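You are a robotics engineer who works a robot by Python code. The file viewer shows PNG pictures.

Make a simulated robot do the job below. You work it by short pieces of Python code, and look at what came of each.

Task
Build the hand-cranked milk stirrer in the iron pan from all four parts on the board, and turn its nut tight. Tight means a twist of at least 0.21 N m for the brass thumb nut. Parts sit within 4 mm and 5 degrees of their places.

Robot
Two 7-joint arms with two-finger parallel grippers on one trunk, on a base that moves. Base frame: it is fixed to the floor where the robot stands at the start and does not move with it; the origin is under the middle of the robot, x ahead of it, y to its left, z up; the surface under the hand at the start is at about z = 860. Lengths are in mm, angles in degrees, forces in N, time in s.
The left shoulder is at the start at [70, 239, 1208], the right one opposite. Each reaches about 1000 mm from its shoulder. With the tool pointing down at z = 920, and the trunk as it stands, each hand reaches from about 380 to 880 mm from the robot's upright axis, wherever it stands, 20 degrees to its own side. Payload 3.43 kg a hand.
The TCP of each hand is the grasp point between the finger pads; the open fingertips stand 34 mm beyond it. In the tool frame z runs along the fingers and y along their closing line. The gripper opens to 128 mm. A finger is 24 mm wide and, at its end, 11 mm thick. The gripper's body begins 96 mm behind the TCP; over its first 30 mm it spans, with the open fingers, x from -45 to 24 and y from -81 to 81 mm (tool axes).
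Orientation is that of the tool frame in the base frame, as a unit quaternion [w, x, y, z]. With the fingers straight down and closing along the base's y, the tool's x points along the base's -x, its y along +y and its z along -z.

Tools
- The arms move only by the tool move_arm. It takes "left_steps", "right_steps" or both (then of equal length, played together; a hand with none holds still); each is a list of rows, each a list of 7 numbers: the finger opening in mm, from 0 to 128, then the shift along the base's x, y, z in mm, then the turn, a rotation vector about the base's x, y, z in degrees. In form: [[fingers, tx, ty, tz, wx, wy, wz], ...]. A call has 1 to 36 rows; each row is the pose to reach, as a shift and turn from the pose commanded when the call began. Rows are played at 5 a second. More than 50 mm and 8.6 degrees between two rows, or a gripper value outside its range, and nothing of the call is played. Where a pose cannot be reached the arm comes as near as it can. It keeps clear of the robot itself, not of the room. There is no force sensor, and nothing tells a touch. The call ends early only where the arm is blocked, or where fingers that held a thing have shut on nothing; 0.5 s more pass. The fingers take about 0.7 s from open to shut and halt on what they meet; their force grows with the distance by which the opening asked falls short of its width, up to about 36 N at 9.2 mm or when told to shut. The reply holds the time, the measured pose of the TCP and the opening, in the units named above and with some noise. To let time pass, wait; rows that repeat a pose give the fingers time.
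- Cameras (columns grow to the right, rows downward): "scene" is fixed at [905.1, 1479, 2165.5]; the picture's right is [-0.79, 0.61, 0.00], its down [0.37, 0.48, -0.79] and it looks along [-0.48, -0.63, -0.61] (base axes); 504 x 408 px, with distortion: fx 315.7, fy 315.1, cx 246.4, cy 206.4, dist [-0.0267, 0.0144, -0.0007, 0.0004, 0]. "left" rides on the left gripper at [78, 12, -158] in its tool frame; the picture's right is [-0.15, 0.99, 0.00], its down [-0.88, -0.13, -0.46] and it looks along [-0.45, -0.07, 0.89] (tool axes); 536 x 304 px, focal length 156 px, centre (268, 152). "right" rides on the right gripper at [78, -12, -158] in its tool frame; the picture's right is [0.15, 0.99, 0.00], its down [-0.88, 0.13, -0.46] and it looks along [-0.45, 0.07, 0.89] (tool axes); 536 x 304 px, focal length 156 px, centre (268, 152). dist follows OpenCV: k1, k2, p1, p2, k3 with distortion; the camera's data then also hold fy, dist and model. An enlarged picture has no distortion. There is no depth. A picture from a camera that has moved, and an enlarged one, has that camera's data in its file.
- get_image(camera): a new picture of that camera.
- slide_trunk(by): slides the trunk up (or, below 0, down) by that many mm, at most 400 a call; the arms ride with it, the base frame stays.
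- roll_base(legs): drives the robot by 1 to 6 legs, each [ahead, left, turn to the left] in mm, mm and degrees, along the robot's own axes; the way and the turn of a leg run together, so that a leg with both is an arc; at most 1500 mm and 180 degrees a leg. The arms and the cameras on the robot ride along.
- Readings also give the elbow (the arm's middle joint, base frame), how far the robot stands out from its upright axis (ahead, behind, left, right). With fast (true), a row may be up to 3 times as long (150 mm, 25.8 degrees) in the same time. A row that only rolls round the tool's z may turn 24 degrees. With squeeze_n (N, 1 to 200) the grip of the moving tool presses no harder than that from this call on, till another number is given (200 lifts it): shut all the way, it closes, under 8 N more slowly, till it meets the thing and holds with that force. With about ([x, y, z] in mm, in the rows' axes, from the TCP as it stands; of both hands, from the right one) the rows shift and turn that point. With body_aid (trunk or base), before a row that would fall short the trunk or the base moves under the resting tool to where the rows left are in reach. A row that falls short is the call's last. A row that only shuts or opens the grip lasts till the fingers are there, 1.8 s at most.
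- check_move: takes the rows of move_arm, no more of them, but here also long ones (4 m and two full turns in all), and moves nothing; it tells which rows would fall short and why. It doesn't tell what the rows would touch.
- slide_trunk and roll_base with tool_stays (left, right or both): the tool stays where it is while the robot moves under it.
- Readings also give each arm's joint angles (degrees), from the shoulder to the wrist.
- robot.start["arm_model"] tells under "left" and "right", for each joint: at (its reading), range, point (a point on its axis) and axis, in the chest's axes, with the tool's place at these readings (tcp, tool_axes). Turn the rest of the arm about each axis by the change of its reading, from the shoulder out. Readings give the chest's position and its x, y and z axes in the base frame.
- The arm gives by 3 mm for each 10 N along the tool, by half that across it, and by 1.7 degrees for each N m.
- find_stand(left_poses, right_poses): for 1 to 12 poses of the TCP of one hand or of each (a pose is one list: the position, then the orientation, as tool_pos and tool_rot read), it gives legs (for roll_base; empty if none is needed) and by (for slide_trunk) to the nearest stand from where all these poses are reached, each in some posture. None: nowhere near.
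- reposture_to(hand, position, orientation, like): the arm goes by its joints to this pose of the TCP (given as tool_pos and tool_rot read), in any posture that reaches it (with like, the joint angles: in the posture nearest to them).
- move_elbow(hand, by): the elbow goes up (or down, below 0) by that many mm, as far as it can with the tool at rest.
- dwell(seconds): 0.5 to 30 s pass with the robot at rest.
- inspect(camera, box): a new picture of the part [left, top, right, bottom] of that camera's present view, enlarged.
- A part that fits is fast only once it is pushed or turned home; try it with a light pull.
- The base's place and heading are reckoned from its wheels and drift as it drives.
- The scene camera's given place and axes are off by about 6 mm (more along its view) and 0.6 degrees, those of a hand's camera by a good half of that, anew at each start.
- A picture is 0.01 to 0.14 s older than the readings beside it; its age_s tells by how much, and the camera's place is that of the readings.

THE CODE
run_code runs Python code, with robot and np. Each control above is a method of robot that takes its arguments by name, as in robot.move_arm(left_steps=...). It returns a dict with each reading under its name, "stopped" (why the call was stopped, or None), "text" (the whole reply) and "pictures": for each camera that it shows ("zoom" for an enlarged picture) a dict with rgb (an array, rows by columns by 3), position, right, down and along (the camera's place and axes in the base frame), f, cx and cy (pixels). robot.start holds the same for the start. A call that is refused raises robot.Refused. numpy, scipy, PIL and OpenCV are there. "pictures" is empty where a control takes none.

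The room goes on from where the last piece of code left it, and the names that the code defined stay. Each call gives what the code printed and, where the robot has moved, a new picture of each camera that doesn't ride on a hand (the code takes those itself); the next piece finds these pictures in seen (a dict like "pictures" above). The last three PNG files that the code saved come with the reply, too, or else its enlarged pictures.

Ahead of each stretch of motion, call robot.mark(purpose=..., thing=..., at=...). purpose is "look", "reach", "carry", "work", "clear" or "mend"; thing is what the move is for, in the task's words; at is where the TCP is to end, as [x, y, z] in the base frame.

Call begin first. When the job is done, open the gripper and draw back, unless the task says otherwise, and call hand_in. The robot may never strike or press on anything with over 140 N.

Request:
begin()

```text
The code runs in /workdir/runs/start0.
time_s: 0.0
left_tool_pos: [723.4, 109.4, 1201.7]
left_tool_rot: [-0.001, -0.001, 1.0, 0.001]
left_grip_width: 127.9
left_joint angles: [100.5, 13.4, -68.7, 58.6, 86.4, -115.4, 46.3]
left_elbow: [484.6, 308.5, 1295.3]
right_tool_pos: [476.5, -370.7, 1209.5]
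right_tool_rot: [-0.001, 0.001, 1.0, 0.001]
right_grip_width: 128.1
right_joint angles: [-15.7, 133.9, 25.8, 112.7, 130.6, -78.2, 34.6]
right_elbow: [181.0, -537.1, 1495.6]
trunk travel left (down, up): [-688.0, 252.0]
robot x, y, heading: [1.2, 1.3, -0.1]
stands out: [782.0, 299.0, 394.0, 628.0]
chest position: [5.6, -1.5, 1206.5]
chest axes: [[1.0, 0.0, -0.004], [0.0, 1.0, 0.0011], [0.004, -0.0011, 1.0]]
at 0 s; pictures: scene
```

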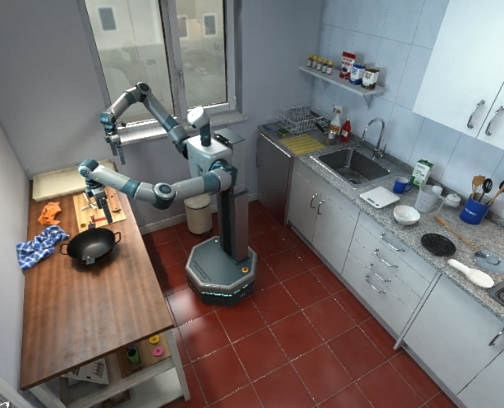

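```python
from PIL import Image
import json
print({k:(v if k not in('pictures',) else list(v)) for k,v in robot.start.items()})
def sv(p,name,scale=1):
    im=Image.fromarray(np.asarray(p['rgb']).astype('uint8'))
    if scale!=1: im=im.resize((int(im.width*scale),int(im.height*scale)),Image.LANCZOS)
    im.save(name)
z=robot.inspect(camera='scene',box=[50,180,140,270])
print(z['text']); sv(z['pictures']['zoom'],'z.png')
print({k:v for k,v in z['pictures']['zoom'].items() if k!='rgb'}, z['pictures']['zoom']['rgb'].shape)
L0=robot.get_image(camera='left')['pictures']['left']; sv(L0,'l.png',2)
R0=robot.get_image(camera='right')['pictures']['right']; sv(R0,'r.png',2)
print({k:v for k,v in L0.items() if k!='rgb'})
```

```text
{'stopped': None, 'text': 'time_s: 0.0\nleft_tool_pos: [723.4, 109.4, 1201.7]\nleft_tool_rot: [-0.001, -0.001, 1.0, 0.001]\nleft_grip_width: 127.9\nleft_joint angles: [100.5, 13.4, -68.7, 58.6, 86.4, -115.4, 46.3]\nleft_elbow: [484.6, 308.5, 1295.3]\nright_tool_pos: [476.5, -370.7, 1209.5]\nright_tool_rot: [-0.001, 0.001, 1.0, 0.001]\nright_grip_width: 128.1\nright_joint angles: [-15.7, 133.9, 25.8, 112.7, 130.6, -78.2, 34.6]\nright_elbow: [181.0, -537.1, 1495.6]\ntrunk travel left (down, up): [-688.0, 252.0]\nrobot x, y, heading: [1.2, 1.3, -0.1]\nstands out: [782.0, 299.0, 394.0, 628.0]\nchest position: [5.6, -1.5, 1206.5]\nchest axes: [[1.0, 0.0, -0.004], [0.0, 1.0, 0.0011], [0.004, -0.0011, 1.0]]', 'time_s': 0.0, 'left_tool_pos': [723.4, 109.4, 1201.7], 'left_tool_rot': [-0.001, -0.001, 1.0, 0.001], 'left_grip_width': 127.9, 'left_joint angles': [100.5, 13.4, -68.7, 58.6, 86.4, -115.4, 46.3], 'left_elbow': [484.6, 308.5, 1295.3], 'right_tool_pos': [476.5, -370.7, 1209.5], 'right_tool_rot': [-0.001, 0.001, 1.0, 0.001], 'right_grip_width': 128.1, 'right_joint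 angles': [-15.7, 133.9, 25.8, 112.7, 130.6, -78.2, 34.6], 'right_elbow': [181.0, -537.1, 1495.6], 'trunk travel left (down, up)': [-688.0, 252.0], 'robot x, y, heading': [1.2, 1.3, -0.1], 'stands out': [782.0, 299.0, 394.0, 628.0], 'chest position': [5.6, -1.5, 1206.5], 'chest axes': [[1.0, 0.0, -0.004], [0.0, 1.0, 0.0011], [0.004, -0.0011, 1.0]], 'pictures': ['scene', 'right', 'left'], 'arm_model': {'left': {'at': [100.5, 13.38, -68.73, 58.61, 86.37, -115.38, 46.3], 'range': [[-66.0, 170.0], [-23.0, 147.0], [-147.0, 147.0], [2.0, 144.0], [-164.0, 164.0], [-115.0, 115.0], [-172.0, 172.0]], 'point': [[65.1, 164.6, 0.4], [65.1, 240.8, 0.4], [188.0, 270.6, 23.6], [479.3, 310.5, 90.8], [570.4, 262.0, 135.8], [712.6, 112.6, 235.1], [713.0, 112.5, 180.1]], 'axis': [[0.0, -1.0, 0.0011], [-0.1862, 0.0011, 0.9825], [-0.9558, -0.2317, -0.1809], [0.256, -0.3539, -0.8996], [-0.6211, 0.6528, -0.4336], [-0.723, -0.6908, -0.0044], [-0.007, 0.001, 1.0]], 'slides': [False, False, False, False, False, False, False], 'tcp': [714.2, 112.3, -0.9], 'tool_axes': [[-1.0, 0.0, -0.007], [0.0, 1.0, -0.001], [0.007, -0.001, -1.0]]}, 'right': {'at': [-15.66, 133.85, 25.82, 112.7, 130.6, -78.17, 34.63], 'range': [[-66.0, 170.0], [-23.0, 147.0], [-147.0, 147.0], [2.0, 144.0], [-164.0, 164.0], [-115.0, 115.0], [-172.0, 172.0]], 'point': [[65.1, -161.9, 0.8], [65.1, -238.1, 0.9], [88.8, -330.7, 86.8], [175.2, -536.9, 289.4], [279.6, -494.8, 288.8], [464.1, -367.4, 243.0], [464.5, -367.5, 188.0]], 'axis': [[0.0, -1.0, 0.0011], [-0.9639, 0.0003, 0.2661], [0.1844, -0.7204, 0.6686], [-0.2471, 0.6245, 0.7409], [0.8064, 0.5565, -0.2], [0.5687, -0.8225, 0.0046], [0.0068, -0.0008, -1.0]], 'slides': [False, False, False, False, False, False, False], 'tcp': [465.8, -367.6, 7.0], 'tool_axes': [[-1.0, -0.0006, -0.0068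], [-0.0006, 1.0, -0.0008], [0.0068, -0.0008, -1.0]]}}}
4.49 times; it has an f, cx and cy of its own
{'position': array([ 905.1, 1479. , 2165.5]), 'right': array([-0.794 ,  0.6079,  0.    ]), 'down': array([ 0.3701,  0.4835, -0.7933]), 'along': array([-0.4822, -0.6299, -0.6089]), 'f': 1416.6, 'cx': 936.5, 'cy': 119.2, 'age_s': 0.046} (408, 504, 3)
{'position': array([ 648.7,  121.2, 1360.4]), 'right': array([0.1479, 0.989 , 0.0011]), 'down': array([ 0.8796, -0.132 ,  0.4571]), 'along': array([ 0.4522, -0.0666, -0.8895]), 'f': 156.1, 'cx': 268.0, 'cy': 152.0, 'age_s': 0.029}
at 0 s; pictures: z.png, l.png, r.png
```

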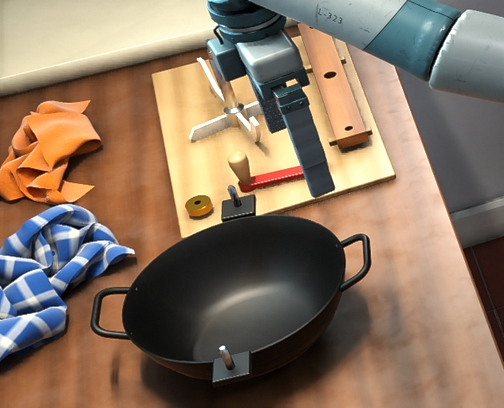

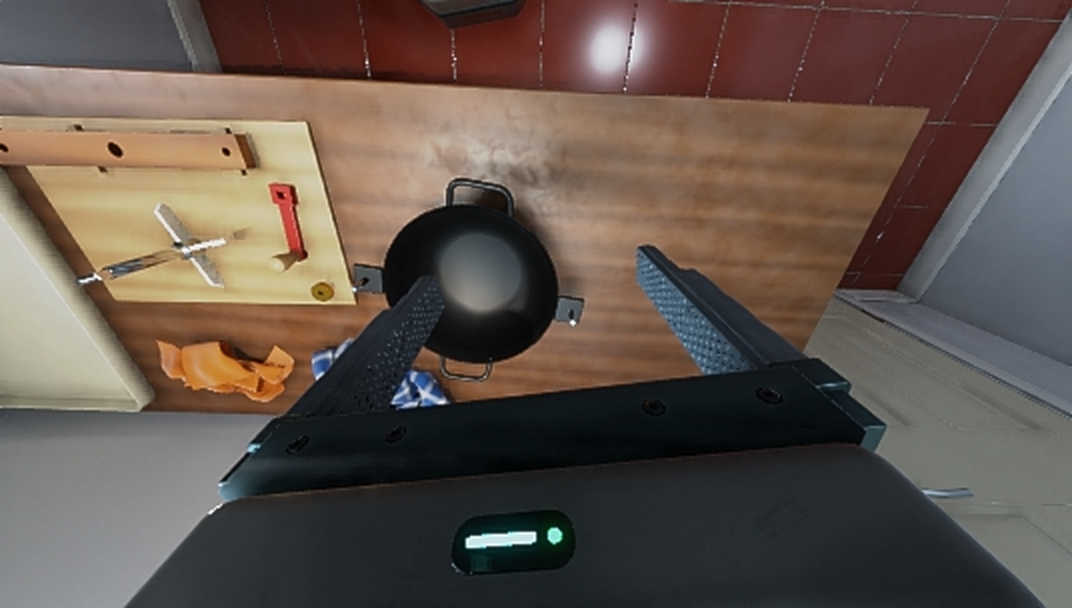

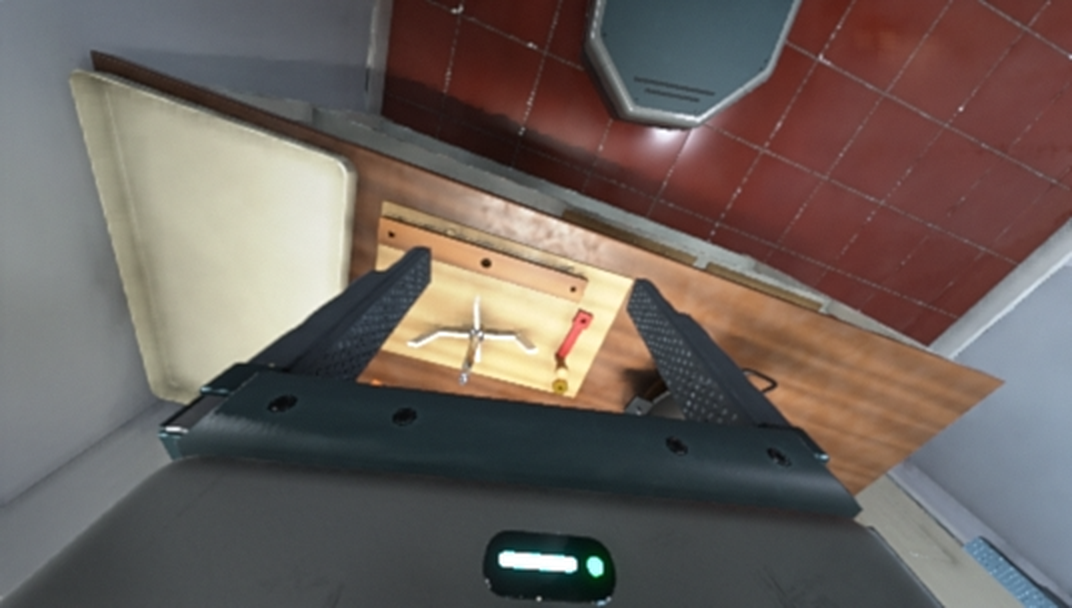

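```python
def zoom(cam,box,name,scale=2):
    z=robot.inspect(camera=cam,box=box)['pictures']['zoom']; sv(z,name,scale); return z
zl1=zoom('left',[20,80,130,160],'a.png')
zl2=zoom('left',[115,85,205,160],'b.png')
zl3=zoom('left',[0,45,140,100],'c.png')
for z in (zl1,zl2,zl3): print({k:v for k,v in z.items() if k!='rgb'}, z['rgb'].shape)
```

```text
{'position': array([ 648.7,  121.2, 1360.4]), 'right': array([0.1479, 0.989 , 0.0011]), 'down': array([ 0.8796, -0.132 ,  0.4571]), 'along': array([ 0.4522, -0.0666, -0.8895]), 'f': 593.3, 'cx': 1001.4, 'cy': 273.6, 'age_s': 0.029} (304, 536, 3)
{'position': array([ 648.7,  121.2, 1360.4]), 'right': array([0.1479, 0.989 , 0.0011]), 'down': array([ 0.8796, -0.132 ,  0.4571]), 'along': array([ 0.4522, -0.0666, -0.8895]), 'f': 632.8, 'cx': 705.8, 'cy': 271.6, 'age_s': 0.029} (304, 536, 3)
{'position': array([ 648.7,  121.2, 1360.4]), 'right': array([0.1479, 0.989 , 0.0011]), 'down': array([ 0.8796, -0.132 ,  0.4571]), 'along': array([ 0.4522, -0.0666, -0.8895]), 'f': 597.7, 'cx': 1026.1, 'cy': 456.4, 'age_s': 0.029} (304, 536, 3)
at 0 s; pictures: a.png, b.png, c.png
```

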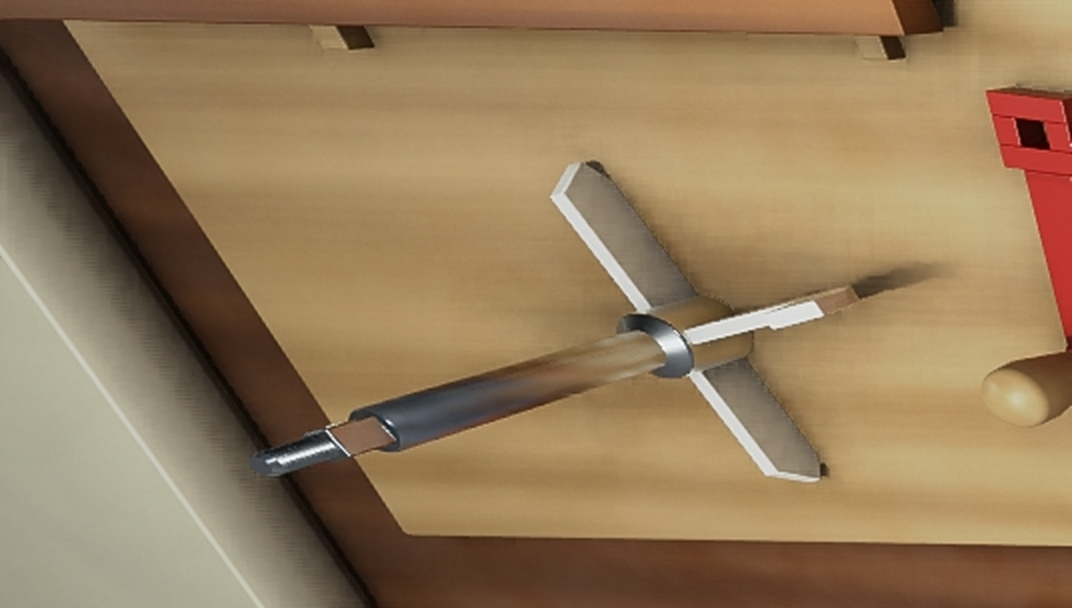

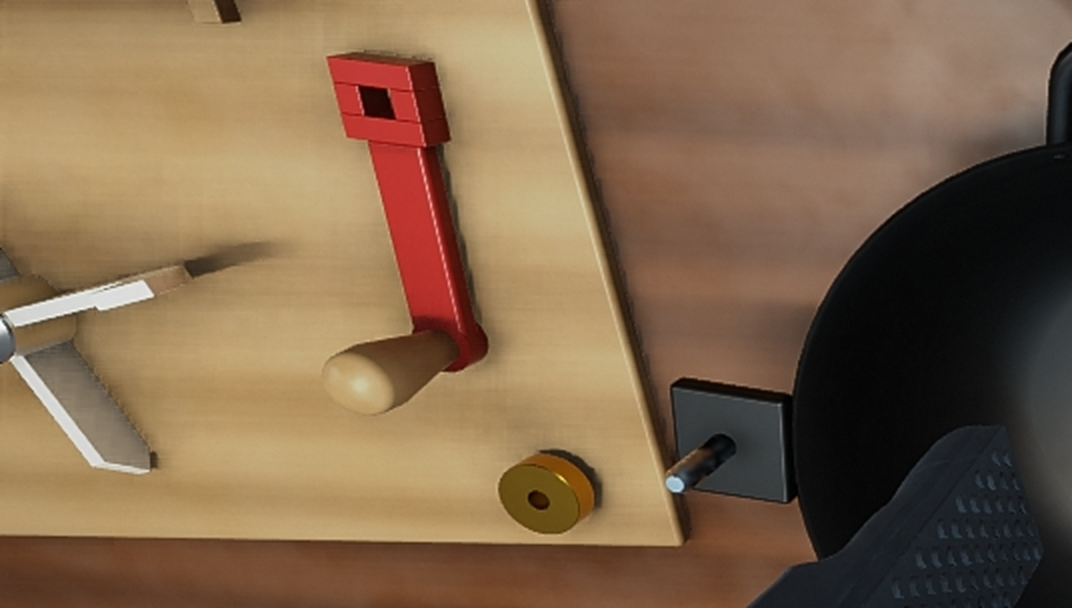

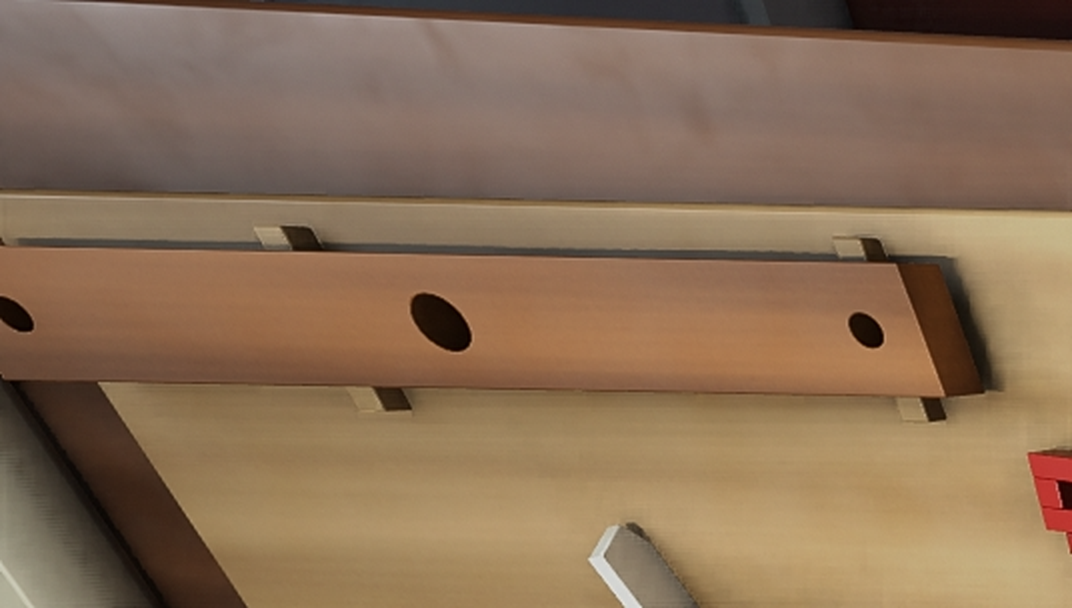

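```python
zl4=zoom('left',[170,82,300,198],'a.png')
zr1=zoom('right',[185,100,310,200],'b.png')
zs1=zoom('scene',[68,183,124,233],'c.png')
```

```text
at 0 s; pictures: a.png, b.png, c.png
```

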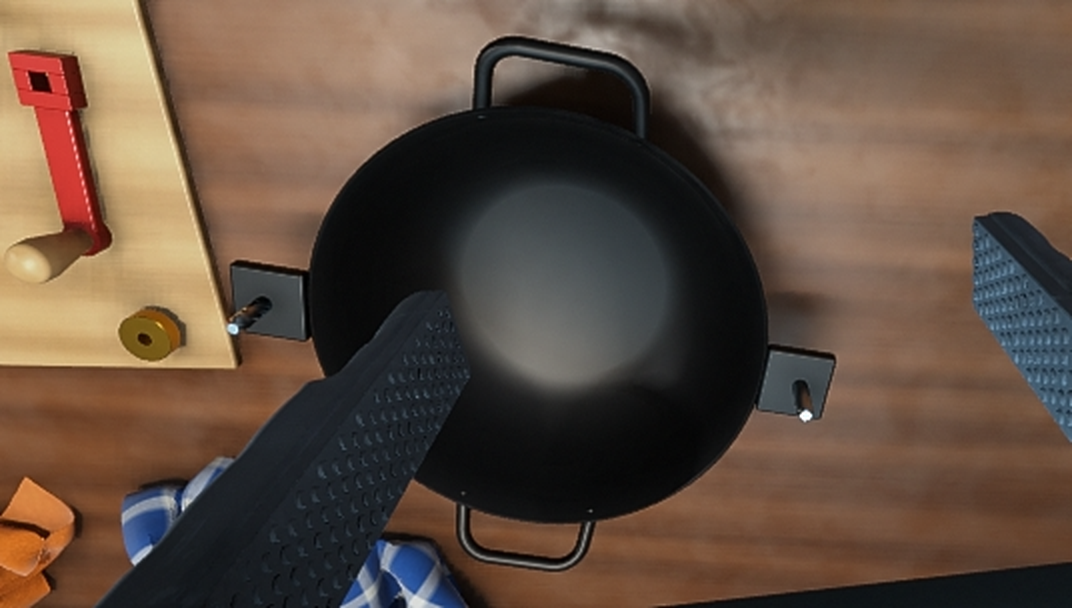

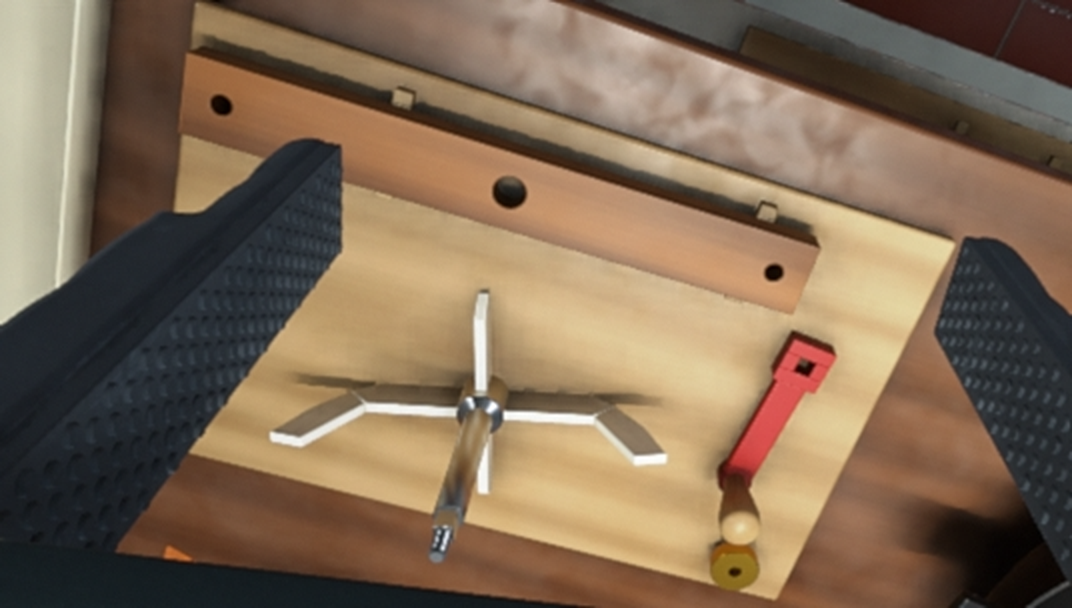

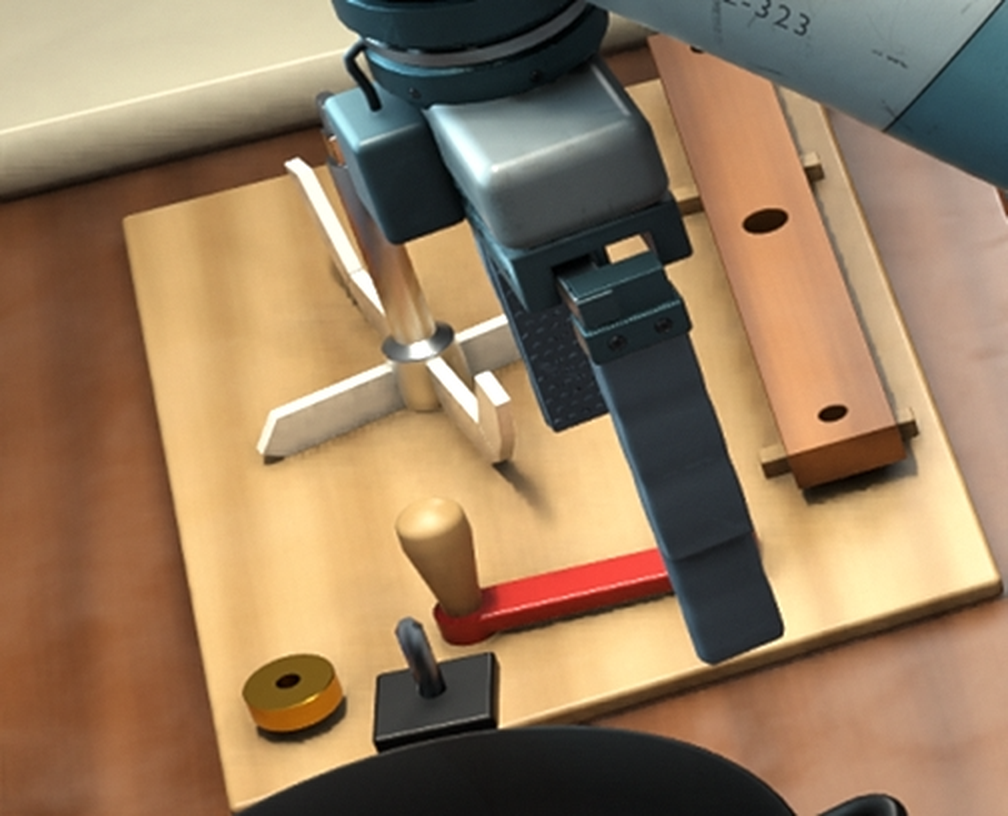

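```python
def ray(p,U,V,s=2):
    u,v=U/s,V/s
    d=np.array(p['along'])+np.array(p['right'])*(u-p['cx'])/p['f']+np.array(p['down'])*(v-p['cy'])/p.get('fy',p['f'])
    return np.array(p['position'],float),d/np.linalg.norm(d)
def tri(*rays):
    A=np.zeros((3,3));b=np.zeros(3)
    for o,d in rays:
        M=np.eye(3)-np.outer(d,d);A+=M;b+=M@o
    x=np.linalg.solve(A,b)
    return x.round(1),[round(float(np.linalg.norm(np.cross(x-o,d))),1) for o,d in rays]
def onz(r,z):
    o,d=r; return (o+d*(z-o[2])/d[2]).round(1)
def proj(p,X,s=2):
    d=np.array(X,float)-p['position']; w=d@p['along']
    return np.array([(p['cx']+p['f']*(d@p['right'])/w)*s,(p['cy']+p['f']*(d@p['down'])/w)*s])
print('nut',tri(ray(zl2,539,499),ray(zr1,735,572),ray(zs1,288,681)))
print('nut LR',tri(ray(zl2,539,499),ray(zr1,735,572)))
print('bridge mid',tri(ray(zl3,441,321),ray(zr1,509,192),ray(zs1,765,220)))
print('bridge +y',tri(ray(zl3,866,330),ray(zr1,774,272),ray(zs1,832,412)))
print('bridge -y',tri(ray(zl3,13,314),ray(zr1,221,104)))
print('shaft tip',tri(ray(zl1,264,462),ray(zr1,437,556)))
print('shaft hub top',tri(ray(zl1,652,345),ray(zr1,480,413),ray(zs1,417,340)))
print('crank hole',tri(ray(zl2,376,102),ray(zr1,804,367)))
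print('knob top',tri(ray(zl2,355,381),ray(zr1,740,528),ray(zs1,432,515)))
print('board c1',tri(ray(zl2,683,545),ray(zr1,777,599),ray(zs1,232,810)))
print('board c2',tri(ray(zl1,408,533),ray(zs1,124,217)))
print('peg1 top',tri(ray(zl2,676,484),ray(zs1,408,625)))
print('peg1 base',tri(ray(zl2,722,447),ray(zs1,431,690)))
z0=z
zs2=zoom('scene',[52,215,128,275],'c.png')
```

```text
nut (array([ 813.6, -270.3,  901.9]), [11.7, 3.9, 12.8])
nut LR (array([ 817.7, -268.6,  888.2]), [2.7, 2.7])
bridge mid (array([ 574.4, -432.5,  914.9]), [13.9, 4.7, 15.7])
bridge +y (array([ 598.1, -289.9,  914.7]), [13.0, 4.5, 13.7])
bridge -y (array([ 549.7, -579.8,  895.9]), [1.2, 1.2])
shaft tip (array([ 714.4, -440.5, 1017.9]), [2.3, 2.3])
shaft hub top (array([ 712.5, -440.9,  910.7]), [12.1, 5.7, 16.0])
crank hole (array([ 661.6, -256. ,  885.1]), [2.1, 2.1])
knob top (array([ 746.7, -282.7,  940.3]), [12.1, 3.5, 13.1])
board c1 (array([ 849.1, -233.2,  884. ]), [11.1, 4.2, 12.1])
board c2 (array([ 784.1, -648. ,  883.9]), [15.5, 15.5])
peg1 top (array([ 777.7, -123.7, 1018.7]), [8.0, 8.0])
peg1 base (array([ 778.2, -123.7,  989.8]), [8.1, 8.1])
at 0 s; pictures: c.png
```

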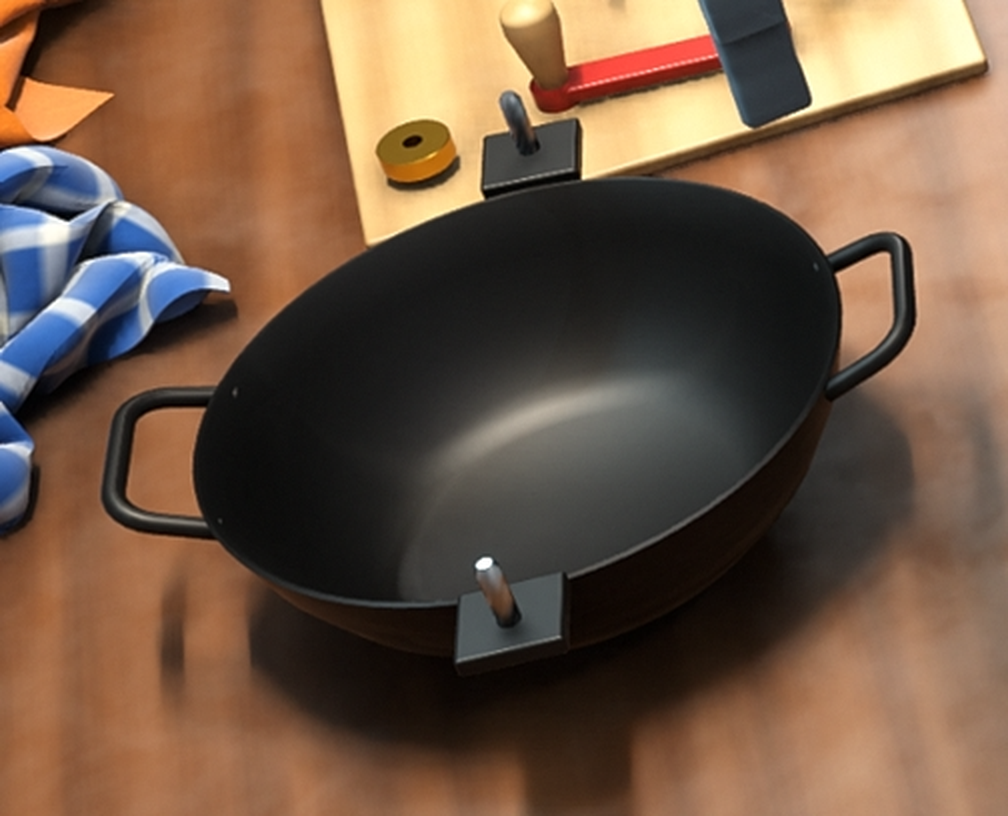

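```python
import time
for uv in [(0,65),(500,88),(925,108)]: print('edge',onz(ray(L0,*uv),860))
for uv in [(92,51),(545,214),(1003,381)]: print('edgeR',onz(ray(R0,*uv),860))
for uv in [(587,50),(622,118),(690,126),(768,80)]: print('base',[onz(ray(R0,*uv),zz) for zz in (50,150,250)])
print('peg2 top',tri(ray(zl4,806,415),ray(zs2,485,564)))
print('peg1 top',tri(ray(zl4,233,328),ray(zs2,510,96)))
for zz in (960,970,980,990,1000):
    a,b=onz(ray(zl4,806,415),zz),onz(ray(zl4,233,328),zz); print(zz,a,b,np.linalg.norm(a-b))
t=time.time()
zs3=zoom('scene',[100,180,270,400],'c.png')
print(time.time()-t)
dn=[0,0,1,0]
print(robot.find_stand(right_poses=[[784,22,1030]+dn,[784,22,1150]+dn,[817,-268,910]+dn,[574,-432,910]+dn])['text'])
import os; print(os.cpu_count())
```

```text
edge [ 457.2 -549.4  860. ]
edge [576.7  84.1 860. ]
edge [684.6 652.9 860. ]
edgeR [ 375.5 -961.2  860. ]
edgeR [ 494.1 -352.   860. ]
edgeR [694.4 654.3 860. ]
base [array([  94.4, -249.9,   50. ]), array([ 117.6, -259.9,  150. ]), array([ 140.7, -269.9,  250. ])]
base [array([267.9, -81.1,  50. ]), array([ 277.8, -103.9,  150. ]), array([ 287.8, -126.8,  250. ])]
base [array([256.2, 173.1,  50. ]), array([267., 131., 150.]), array([277.9,  88.9, 250. ])]
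base [array([ 83.8, 390.6,  50. ]), array([107.7, 332. , 150. ]), array([131.7, 273.4, 250. ])]
peg2 top (array([ 866.5,  136.8, 1008.7]), [4.8, 4.8])
peg1 top (array([ 777.3, -123.7, 1018.7]), [7.9, 7.9])
960 [890.8 141.1 960. ] [ 791.2 -158.   960. ] 315.2474742166858
970 [884.8 140.6 970. ] [ 787.6 -151.   970. ] 307.37338856836647
980 [878.7 140.1 980. ] [ 784.1 -144.   980. ] 299.436086669593
990 [872.7 139.6 990. ] [ 780.5 -137.   990. ] 291.56200026752464
1000 [ 866.6  139.1 1000. ] [ 776.9 -130.1 1000. ] 283.7511762090159
1.6327393054962158
legs: [[150.0, 75.0, 0.0]]
by: 0.0
2
at 0 s; pictures: scene, c.png
```

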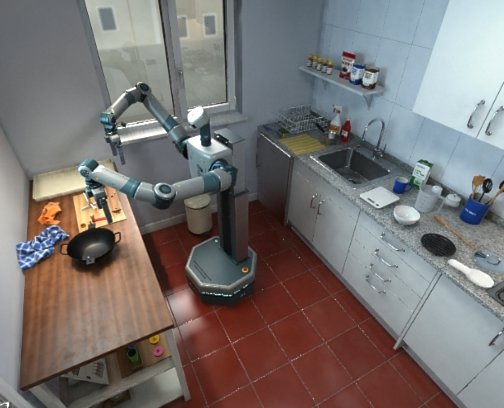

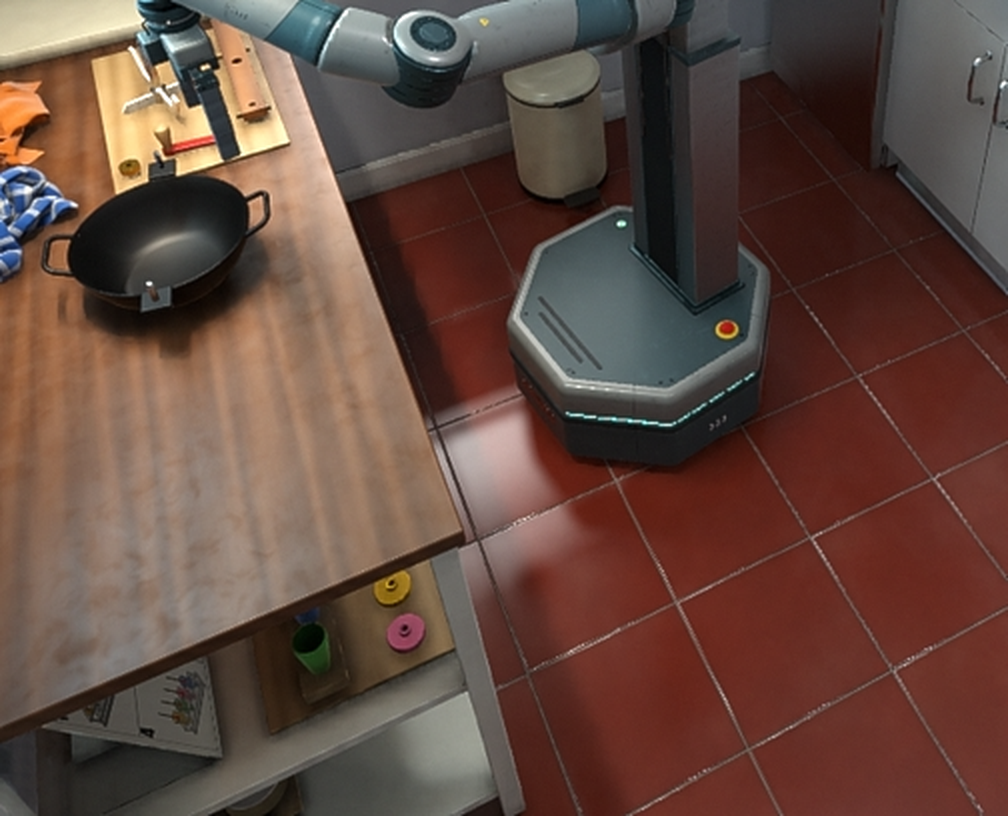

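```python
from scipy.spatial.transform import Rotation as Rot
from scipy.optimize import least_squares, minimize
AM=robot.start['arm_model']
def fk(h,q):
    m=AM[h]; R=np.eye(3); t=np.zeros(3); pts=[]
    for i in range(7):
        p=np.array(m['point'][i]); a=np.array(m['axis'][i]); a=a/np.linalg.norm(a)
        pts.append(R@p+t)
        Ri=Rot.from_rotvec(a*np.radians(q[i]-m['at'][i])).as_matrix()
        t=R@(p-Ri@p)+t; R=R@Ri
    return R@np.array(m['tcp'])+t, R@np.array(m['tool_axes']).T, pts
def q2R(q): return Rot.from_quat([q[1],q[2],q[3],q[0]]).as_matrix()
def R2q(R):
    q=Rot.from_matrix(R).as_quat(); return [float(q[3]),float(q[0]),float(q[1]),float(q[2])]
RD=np.diag([-1.,1,-1])
def Rz(a): return Rot.from_euler('z',a,degrees=True).as_matrix()
def Rx(a): return Rot.from_euler('x',a,degrees=True).as_matrix()
def Ry(a): return Rot.from_euler('y',a,degrees=True).as_matrix()
def down(yaw): return Rz(yaw)@RD
def ik(h,P,R,chest,q0):
    rg=np.array(AM[h]['range'])
    def f(q):
        p,r,_=fk(h,q)
        return np.r_[p+chest-P,300*Rot.from_matrix(r@R.T).as_rotvec(),0.01*(q-q0)]
    s=least_squares(f,np.clip(q0,rg[:,0]+.1,rg[:,1]-.1),bounds=(rg[:,0],rg[:,1]))
    return s.x.round(0),round(float(np.linalg.norm(s.fun[:6])),1),(fk(h,s.x)[2][3]+chest).round(0)
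for dz in (0,150):
  ch=np.array([165.6,-1.5,1206.5+dz]); q=np.array(robot.start['right_joint angles'])
  for P,y in [((714,-440,985),-10),((714,-440,1110),-10),((827,0,1110),-10),((827,0,977),-10),((574,-432,915),80),((574,-432,915),-100),((827,0,1000),72),((827,0,1000),-108),((662,-256,908),-18),((817,-268,908),0),((827,0,1040),0)]:
    r=ik('right',np.array(P,float),down(y),ch,q); print(dz,P,y,r)
```

```text
0 (714, -440, 985) -10 (array([-43., 131.,  19., 105., 115., -55.,  39.]), 0.0, array([ 451., -553., 1401.]))
0 (714, -440, 1110) -10 (array([-31., 133.,  21., 101., 124., -69.,  34.]), 0.0, array([ 410., -547., 1449.]))
0 (827, 0, 1110) -10 (array([-66., 147.,  76., 102., 108., -70.,  76.]), 137.0, array([ 577., -446., 1355.]))
0 (827, 0, 977) -10 (array([-66., 147.,  61., 107., 104., -54.,  78.]), 156.2, array([ 579., -449., 1347.]))
0 (574, -432, 915) 80 (array([-37., 115.,  12., 129.,  89., -57., -30.]), 0.0, array([ 368., -626., 1336.]))
0 (574, -432, 915) -100 (array([-38., 147., -13., 129., 107., -17., 141.]), 0.0, array([ 472., -479., 1470.]))
0 (827, 0, 1000) 72 (array([-66., 147.,  64., 107., 105., -57.,  -5.]), 150.7, array([ 579., -448., 1349.]))
0 (827, 0, 1000) -108 (array([-66., 147.,  64., 105., 107., -57., 172.]), 151.2, array([ 579., -448., 1348.]))
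0 (662, -256, 908) -18 (array([-56., 147.,  29., 122.,  98., -42.,  87.]), 0.0, array([ 551., -460., 1390.]))
0 (817, -268, 908) 0 (array([-66., 147.,  40.,  94., 112., -53.,  44.]), 17.4, array([ 579., -455., 1337.]))
0 (827, 0, 1040) 0 (array([-66., 147.,  68., 105., 106., -62.,  67.]), 143.3, array([ 578., -447., 1351.]))
150 (714, -440, 985) -10 (array([-62., 134.,  19., 101., 107., -39.,  45.]), 0.0, array([ 515., -540., 1475.]))
150 (714, -440, 1110) -10 (array([-46., 132.,  19., 105., 114., -53.,  40.]), 0.0, array([ 461., -553., 1540.]))
150 (827, 0, 1110) -10 (array([-66., 147.,  60., 108., 103., -52.,  78.]), 160.8, array([ 579., -449., 1496.]))
150 (827, 0, 977) -10 (array([-66., 147.,  46., 112.,  97., -38.,  80.]), 212.6, array([ 579., -453., 1490.]))
150 (574, -432, 915) 80 (array([-66., 124.,  14., 120.,  70., -36., -15.]), 0.0, array([ 467., -592., 1429.]))
150 (574, -432, 915) -100 (array([-66., 124.,  14., 120.,  69., -36., 165.]), 0.0, array([ 467., -591., 1429.]))
150 (827, 0, 1000) 72 (array([-66., 147.,  49., 111.,  98., -40.,  -2.]), 201.8, array([ 579., -452., 1491.]))
150 (827, 0, 1000) -108 (array([-66., 147.,  48., 110., 102., -40., 172.]), 202.4, array([ 579., -452., 1491.]))
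150 (662, -256, 908) -18 (array([-66., 147.,  20., 119.,  80., -28.,  97.]), 60.8, array([ 577., -463., 1480.]))
150 (817, -268, 908) 0 (array([-66., 147.,  24., 102., 106., -30.,  49.]), 107.1, array([ 577., -462., 1481.]))
150 (827, 0, 1040) 0 (array([-66., 147.,  52., 110., 100., -44.,  69.]), 184.7, array([ 579., -451., 1493.]))
at 0 s; pictures: none, as the robot has not moved
```

```python
rng=np.random.default_rng(0)
def sols(h,P,R,ch,n=30):
    rg=np.array(AM[h]['range']); out=[]
    for i in range(n):
        q,e,el=ik(h,np.array(P,float),R,ch,rng.uniform(rg[:,0],rg[:,1]))
        if e<1: out.append((float(np.minimum(q-rg[:,0],rg[:,1]-q).min()),q,el))
    return sorted(out,key=lambda a:-a[0])
ch=np.array([165.6,-1.5,1306.5])
for s in sols('right',(827,0,1040),down(0),ch): print(s)
print()
for s in sols('right',(714,-440,1040),down(0),ch): print(s)
```

```text
(33.0, array([  97.,   10., -107.,   77.,  -79.,   76., -116.]), array([ 656., -282., 1351.]))
(30.0, array([  90.,   11.,  -95.,   77.,  -89.,   85., -115.]), array([ 657., -291., 1305.]))
(20.0, array([  82.,   11.,  -82.,   77.,  -99.,   95., -115.]), array([ 654., -290., 1253.]))
(7.0, array([  71.,    8.,  -63.,   77.,   66., -108.,   61.]), array([ 642., -269., 1187.]))
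(3.0, array([ 115.,   -4., -144.,   77.,  140.,  -51.,   48.]), array([ 626., -193., 1468.]))
(2.0, array([  67.,    5.,  -55.,   77.,   58., -113.,   57.]), array([ 633., -251., 1158.]))
(0.0, array([  66.,    4.,  -53.,   77.,   55., -115.,   56.]), array([ 631., -245., 1151.]))
(0.0, array([  66.,    4.,  -53.,   77.,   55., -115.,   56.]), array([ 631., -245., 1151.]))

(33.0, array([ 104.,   65., -114.,  105.,   93.,  -78.,   38.]), array([ 434., -616., 1345.]))
(30.0, array([ 89.,  67., -94., 105.,  89., -85.,  38.]), array([ 429., -621., 1303.]))
(25.0, array([ 79.,  67., -81., 105.,  86., -90.,  38.]), array([ 428., -620., 1276.]))
(18.0, array([ 115.,   62., -129.,  105.,  -83.,   71., -143.]), array([ 440., -607., 1382.]))
(13.0, array([-53., 126.,  29., 105., 106., -58.,  34.]), array([ 456., -578., 1446.]))
(9.0, array([120.,  -7., 138., 105.,  62.,  45., 107.]), array([ 612., -211., 1503.]))
(4.0, array([102., -19., 112., 105.,  82.,  70.,  98.]), array([ 638., -130., 1387.]))
(3.0, array([  72.,  -20.,   71.,  105.,  -76., -106.,  -80.]), array([ 628., -124., 1191.]))
(3.0, array([ 99., -20., 107., 105.,  85.,  74.,  97.]), array([ 640., -122., 1364.]))
(3.0, array([  47.,   57.,  -35.,  105., -108.,  112., -146.]), array([ 433., -589., 1160.]))
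(3.0, array([ 72., -20.,  71., 105., 104., 106., 100.]), array([ 627., -125., 1189.]))
(2.0, array([ 94., -21., 101., 105.,  88.,  80.,  97.]), array([ 641., -115., 1333.]))
(0.0, array([125.,   0., 147., 105.,  49.,  36., 117.]), array([ 595., -258., 1535.]))
(0.0, array([125.,   0., 147., 105.,  49.,  36., 117.]), array([ 595., -258., 1535.]))
(0.0, array([ 125.,   56., -147.,  105.,  104.,  -61.,   35.]), array([ 452., -586., 1433.]))
(0.0, array([ 125.,   56., -147.,  105.,  -76.,   61., -145.]), array([ 452., -586., 1433.]))
(0.0, array([  45.,   55.,  -30.,  105.,   70., -115.,   32.]), array([ 436., -580., 1144.]))
(0.0, array([  45.,   55.,  -30.,  105.,   70., -115.,   32.]), array([ 436., -580., 1144.]))
(0.0, array([ 125.,    0.,  147.,  105., -132.,  -36.,  -63.]), array([ 595., -258., 1535.]))
(0.0, array([ 65., -17.,  61., 105., 110., 115., 103.]), array([ 616., -144., 1144.]))
at 0 s; pictures: none, as the robot has not moved
```

```python
for dz in (0,100):
  ch=np.array([165.6,-1.5,1206.5+dz]); q=np.array([104,50,-114,100,93,-78,38.])
  for P,y in [((714,-440,985),-10),((714,-440,1130),-10),((827,0,1130),-10),((827,0,977),-10),((574,-432,915),80),((574,-432,915),-100),((827,0,1000),72),((827,0,1080),72),((827,0,1000),-108),((662,-256,908),-18),((817,-268,908),0),((827,0,1040),0)]:
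    r=ik('right',np.array(P,float),down(y),ch,q); print(dz,P,y,r)
ch=np.array([165.6,-1.5,1206.5]);q0=np.array(robot.start['right_joint angles'])
q1=ik('right',np.array([700,-440,1100.]),down(-10),ch,q)[0]
for t in np.linspace(0,1,11):
    p,r,pts=fk('right',q0+(q1-q0)*t); print((p+ch).round(0),r[:,2].round(2),(pts[3]+ch).round(0))
```

```text
0 (714, -440, 985) -10 (array([ 109.,   65., -114.,  105.,   96.,  -82.,   47.]), 0.0, array([ 429., -617., 1263.]))
0 (714, -440, 1130) -10 (array([ 121.,   63., -109.,  100.,  105.,  -97.,   45.]), 0.0, array([ 425., -608., 1315.]))
0 (827, 0, 1130) -10 (array([ 112.,    9., -103.,   71.,  114.,  -89.,   69.]), 0.0, array([ 630., -275., 1362.]))
0 (827, 0, 977) -10 (array([ 100.,   10., -107.,   77.,  104.,  -78.,   74.]), 0.0, array([ 653., -283., 1276.]))
0 (574, -432, 915) 80 (array([ 105.,   80., -117.,  129.,   84.,  -79.,  -32.]), 0.0, array([ 331., -657., 1220.]))
0 (574, -432, 915) -100 (array([ 103.,   81., -115.,  129.,   84.,  -79.,  148.]), 0.0, array([ 331., -657., 1217.]))
0 (827, 0, 1000) 72 (array([  99.,   11., -102.,   77.,  102.,  -83.,   -8.]), 0.0, array([ 653., -288., 1272.]))
0 (827, 0, 1080) 72 (array([105.,  10., -98.,  74., 106., -89.,  -9.]), 0.0, array([ 644., -285., 1314.]))
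0 (827, 0, 1000) -108 (array([ 109.,    7., -119.,   77.,  116.,  -71.,  168.]), 0.0, array([ 641., -265., 1334.]))
0 (662, -256, 908) -18 (array([  99.,   50., -114.,  122.,   87.,  -73.,   89.]), 0.0, array([ 526., -549., 1244.]))
0 (817, -268, 908) 0 (array([  97.,   39., -112.,   90.,   96.,  -73.,   49.]), 0.0, array([ 579., -488., 1241.]))
0 (827, 0, 1040) 0 (array([ 105.,   10., -105.,   76.,  107.,  -82.,   63.]), 0.0, array([ 646., -283., 1310.]))
100 (714, -440, 985) -10 (array([ 100.,   64., -117.,  103.,   90.,  -71.,   48.]), 0.0, array([ 444., -612., 1330.]))
100 (714, -440, 1130) -10 (array([ 113.,   65., -112.,  104.,   99.,  -87.,   47.]), 0.0, array([ 425., -616., 1378.]))
100 (827, 0, 1130) -10 (array([ 104.,   10., -106.,   76.,  107.,  -81.,   73.]), 0.0, array([ 646., -283., 1408.]))
100 (827, 0, 977) -10 (array([  92.,    9., -109.,   75.,   97.,  -72.,   74.]), 0.0, array([ 659., -277., 1311.]))
100 (574, -432, 915) 80 (array([  97.,   76., -127.,  124.,   74.,  -64.,  -28.]), 0.0, array([ 364., -648., 1305.]))
100 (574, -432, 915) -100 (array([  89.,   77., -118.,  124.,   73.,  -67.,  151.]), 0.0, array([ 357., -650., 1291.]))
100 (827, 0, 1000) 72 (array([  92.,   10., -106.,   76.,   96.,  -76.,   -7.]), 0.0, array([ 658., -282., 1317.]))
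100 (827, 0, 1080) 72 (array([  98.,   11., -103.,   77.,  101.,  -81.,   -8.]), 0.0, array([ 654., -287., 1362.]))
100 (827, 0, 1000) -108 (array([  98.,    8., -116.,   76.,  105.,  -68.,  171.]), 0.0, array([ 657., -267., 1354.]))
100 (662, -256, 908) -18 (array([  87.,   48., -114.,  117.,   76.,  -68.,   90.]), 0.0, array([ 537., -540., 1279.]))
100 (817, -268, 908) 0 (array([  88.,   37., -114.,   86.,   91.,  -65.,   48.]), 0.0, array([ 590., -475., 1285.]))
100 (827, 0, 1040) 0 (array([  97.,   10., -107.,   77.,  101.,  -76.,   64.]), 0.0, array([ 656., -282., 1350.]))
[ 631. -369. 1213.] [ 0.01 -0.   -1.  ] [ 341. -538. 1496.]
[ 605. -451. 1223.] [ 0.07  0.03 -1.  ] [ 271. -577. 1471.]
[ 577. -512. 1208.] [ 0.12  0.1  -0.99] [ 219. -610. 1426.]
[ 557. -548. 1175.] [ 0.15  0.18 -0.97] [ 190. -636. 1369.]
[ 554. -559. 1134.] [ 0.15  0.27 -0.95] [ 185. -654. 1311.]
[ 567. -549. 1096.] [ 0.13  0.34 -0.93] [ 204. -665. 1259.]
[ 592. -524. 1068.] [ 0.1   0.38 -0.92] [ 241. -669. 1224.]
[ 622. -493. 1054.] [ 0.05  0.37 -0.93] [ 289. -665. 1209.]
[ 652. -464. 1056.] [ 0.01  0.31 -0.95] [ 340. -655. 1218.]
[ 679. -445. 1074.] [-0.01  0.18 -0.98] [ 383. -639. 1250.]
[ 700. -442. 1106.] [ 0.01  0.01 -1.  ] [ 411. -618. 1301.]
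at 0 s; pictures: none, as the robot has not moved
```

```python
import cv2
from PIL import ImageDraw
ST={}   # stations
OBS=[]  # (station, name, xn, yn, sigma)
def station(name,cam,grp=1):
    r=robot.get_image(camera=cam); p=r['pictures'][cam]
    Rc=np.c_[p['right'],p['down'],p['along']]; U,_,Vt=np.linalg.svd(Rc)
    ST[name]=dict(cam=cam,pos=np.array(p['position'],float),R=U@Vt,pic=p,grp=grp,zooms=[],read={k:v for k,v in r.items() if k not in('pictures','text')})
    return ST[name]
CAL={'left':np.zeros(6),'right':np.zeros(6),'scene':np.zeros(6)}; DST={}; G0=np.zeros(3)
def campose(s,cal=None,ds=None,g0=None):
    S=ST[s]; c=(cal or CAL)[S['cam']]; d=(DST if ds is None else ds).get(s,np.zeros(6)); g=G0 if g0 is None else g0
    R=S['R']@Rot.from_rotvec(np.radians(c[3:]+d[3:])).as_matrix(); o=S['pos']+S['R']@(c[:3]+d[:3])
    if S['grp']==0: R=Rz(g[2])@R; o=Rz(g[2])@o+np.r_[g[:2],0]
    return o,R
def pn(s,X):
    o,R=campose(s); d=(np.asarray(X,float)-o)@R; return d[...,:2]/d[...,2:]
def rn(s,xy):
    o,R=campose(s); d=R@np.r_[xy,1]; return o,d/np.linalg.norm(d)
def crop(s,X,half,N=400):
    S=ST[s]; p=S['pic']; o,R=campose(s); c=pn(s,X); hn=half/((np.array(X)-o)@R[:,2])
    H,W=p['rgb'].shape[:2]
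    hh=max(hn*p['f']*1.03,H/12); hw=hh*W/H
    u,v=p['cx']+p['f']*c[0],p['cy']+p['f']*c[1]
    u=np.clip(u,hw,W-hw); v=np.clip(v,hh,H-hh)
    z=robot.inspect(camera=S['cam'],box=[float(u-hw),float(v-hh),float(u+hw),float(v+hh)])['pictures']['zoom']
    S['zooms'].append(z)
    k=2*hn/N
    M=np.array([[k*z['f'],0,z['cx']+z['f']*(c[0]-hn+k/2)-.5],[0,k*z['f'],z['cy']+z['f']*(c[1]-hn+k/2)-.5]])
    im=cv2.warpAffine(np.asarray(z['rgb']).astype('uint8'),M,(N,N),flags=cv2.INTER_CUBIC|cv2.WARP_INVERSE_MAP)
    return dict(s=s,im=im,x0=c-hn,k=k,N=N)
def sheet(crops,name,cols=3,ov=None,gain=1):
    N=crops[0]['N']; rows=-(-len(crops)//cols); im=np.zeros((rows*N,cols*N,3),'uint8')
    for i,c in enumerate(crops):
        t=c['im'].copy()
        if gain!=1: t=(255*(t/255.)**(1/gain)).astype('uint8')
        if ov is not None:
            for pl in ov:
                uv=(pn(c['s'],np.atleast_2d(pl))-c['x0'])/c['k']-.5
                if np.abs(uv).max()>2e4: continue
                if len(uv)==1: cv2.drawMarker(t,tuple(int(round(a)) for a in uv[0]),(0,255,0),cv2.MARKER_CROSS,9,1)
                else: cv2.polylines(t,[(uv*16).round().astype('int32')],False,(0,255,0),1,cv2.LINE_AA,4)
        im[i//cols*N:(i//cols+1)*N,i%cols*N:(i%cols+1)*N]=t
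    Image.fromarray(im).save(name); return dict(crops=crops,cols=cols,N=N)
def pick(sh,U,V):
    N=sh['N']; c=sh['crops'][int(V//N)*sh['cols']+int(U//N)]
    return c['s'],c['x0']+c['k']*np.array([U%N,V%N])
def pr(sh,U,V): return rn(*pick(sh,U,V))
def ob(sh,name,U,V,sig=1.): 
    s,xy=pick(sh,U,V); OBS.append((s,name,xy,sig))
station('L0','left',0);station('R0','right',0);station('S','scene',1)
print(ST['L0']['read'])
F=dict(nut=[817.7,-268.6,886],bm=[574,-432,896],bp=[598,-287,896],bn=[549.7,-579.8,896],tip=[714.4,-440.5,1005],ch=[661.6,-256,885],p1=[780.5,-137,975],p2=[872.7,139.6,975])
cL0=[crop('L0',F[k],h) for k,h in [('nut',25),('bm',25),('bp',25),('tip',40),('ch',25),('p1',32),('p2',32),('bn',25)]]
shL0=sheet(cL0,'a.png')
cR0=[crop('R0',F[k],25) for k in ['nut','bm','bp','tip','ch','bn']]
shR0=sheet(cR0,'b.png')
```

```text
{'stopped': None, 'taken': ''}
at 0 s; pictures: a.png, b.png
```

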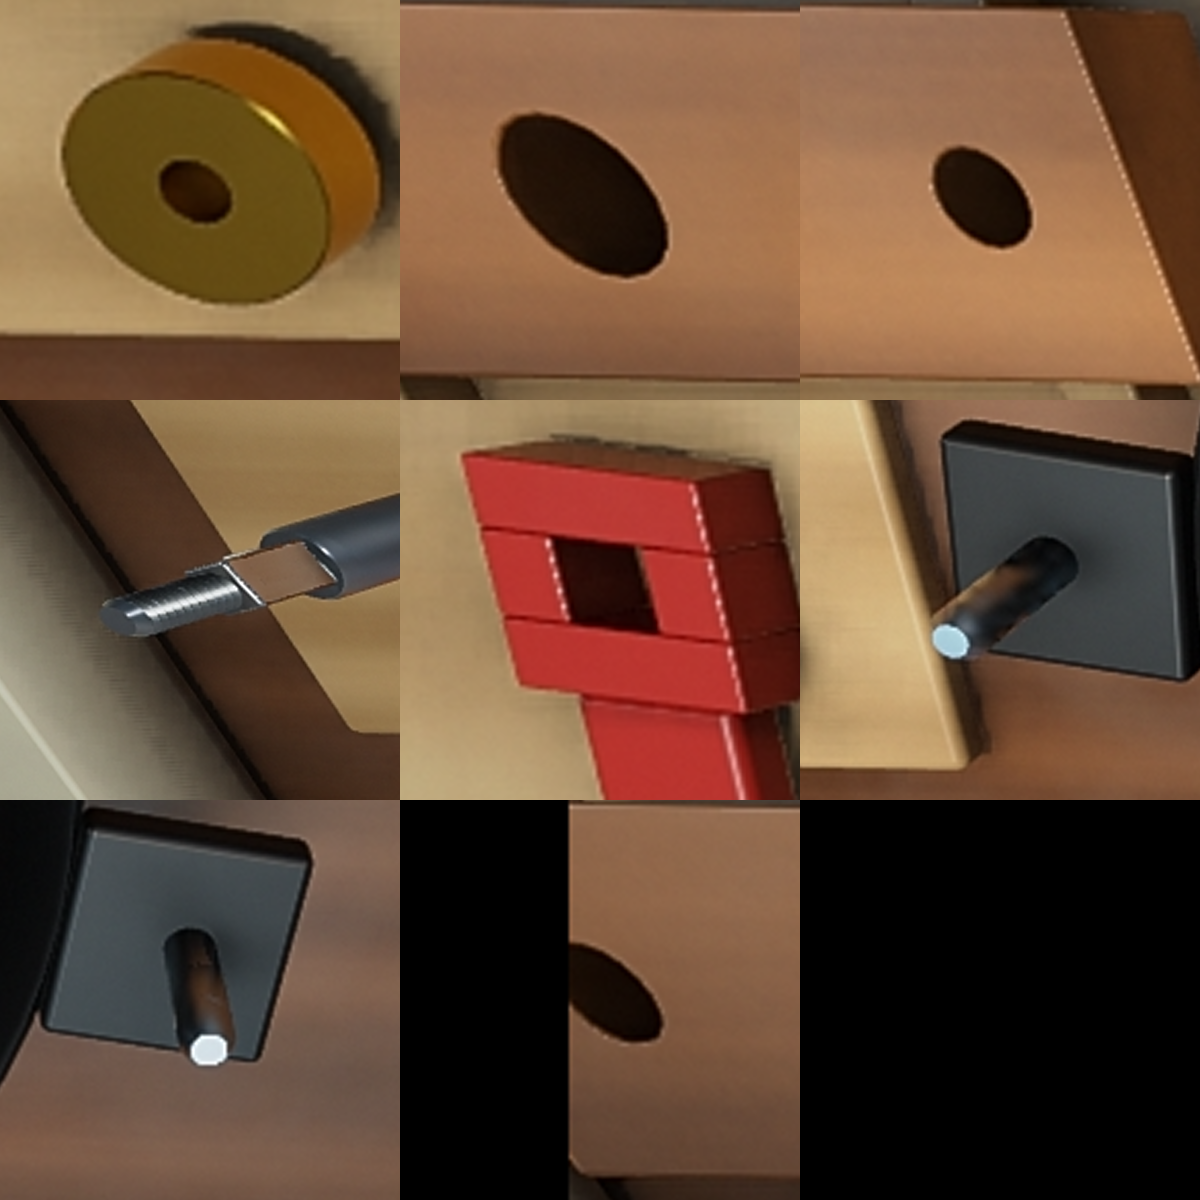

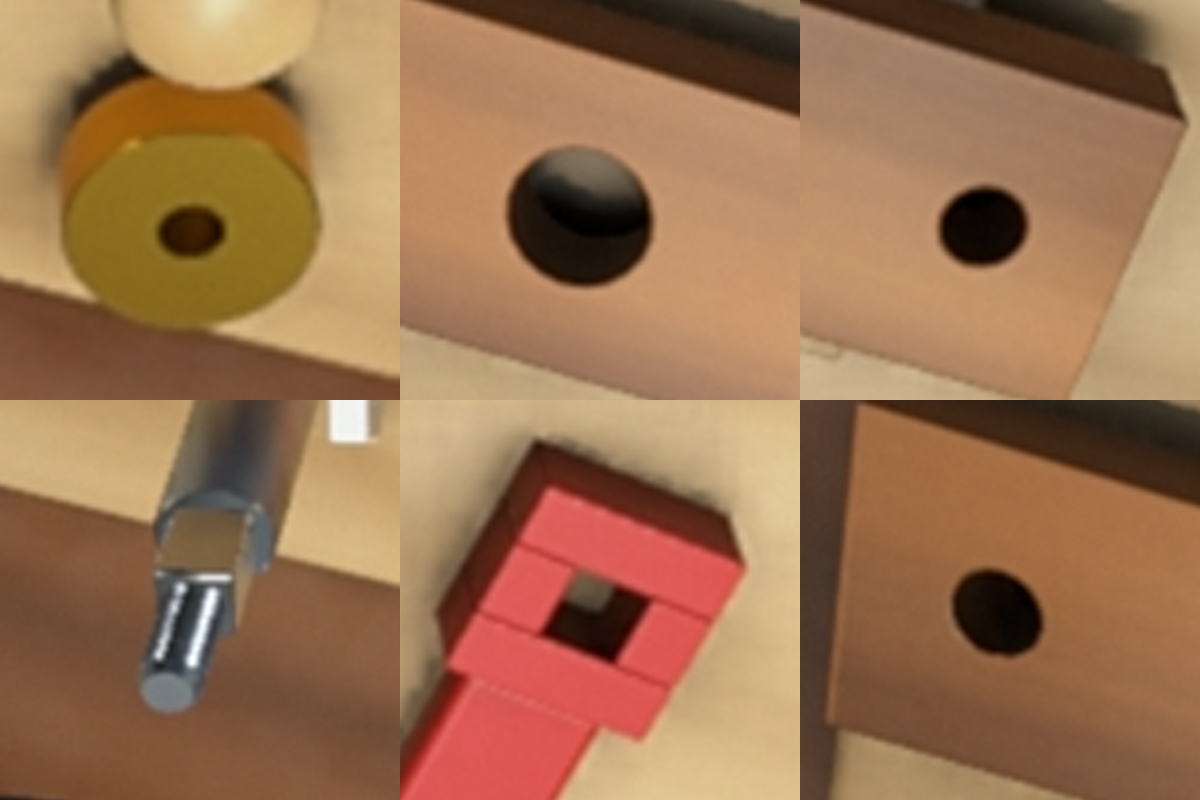

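```python
for n,U,V in [('nut',195.5,190),('bm',583.5,194.5),('bp',982.5,197),('tip',119,618),('ch',604,584),('p1t',950,641),('p2t',209,1050),('cA',462,455),('cB',699,484),('cC',745,712),('cD',521,685)]: ob(shL0,n,U,V)
for n,U,V in [('nut',191,230),('bm',580.5,216),('bp',983,226.5),('tip',167.5,691),('ch',595,615.5),('bn',997,612.5),('cA',551,485),('cB',746,566),('cC',640,741),('cD',447,666)]: ob(shR0,n,U,V)
robot.mark(purpose='reach',thing='paddle shaft',at=[636,-370,1209])
r=robot.roll_base(legs=[[160,0,0]]); print(r['text'])
last=r
station('L1','left');station('R1','right')
sv(ST['L1']['pic'],'l.png',2);sv(ST['R1']['pic'],'r.png',2)
```

```text
time_s: 2.1
left_tool_pos: [890.2, 111.8, 1200.6]
left_tool_rot: [-0.003, -0.001, 1.0, 0.001]
left_grip_width: 127.9
left_joint angles: [100.5, 13.3, -68.8, 58.3, 86.4, -115.4, 46.2]
left_elbow: [648.8, 309.5, 1297.5]
right_tool_pos: [642.2, -369.2, 1209.0]
right_tool_rot: [-0.002, -0.001, 1.0, 0.0]
right_grip_width: 128.1
right_joint angles: [-15.8, 133.9, 25.8, 112.6, 130.7, -78.2, 34.6]
right_elbow: [350.0, -537.7, 1495.8]
trunk travel left (down, up): [-688.0, 252.0]
robot x, y, heading: [164.7, -3.4, 0.2]
stands out: [785.0, 299.0, 393.0, 629.0]
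chest position: [169.2, -0.6, 1207.7]
chest axes: [[1.0, 0.0021, -0.0052], [-0.0021, 1.0, 0.0012], [0.0052, -0.0012, 1.0]]
at 2 s; pictures: scene, l.png, r.png
```

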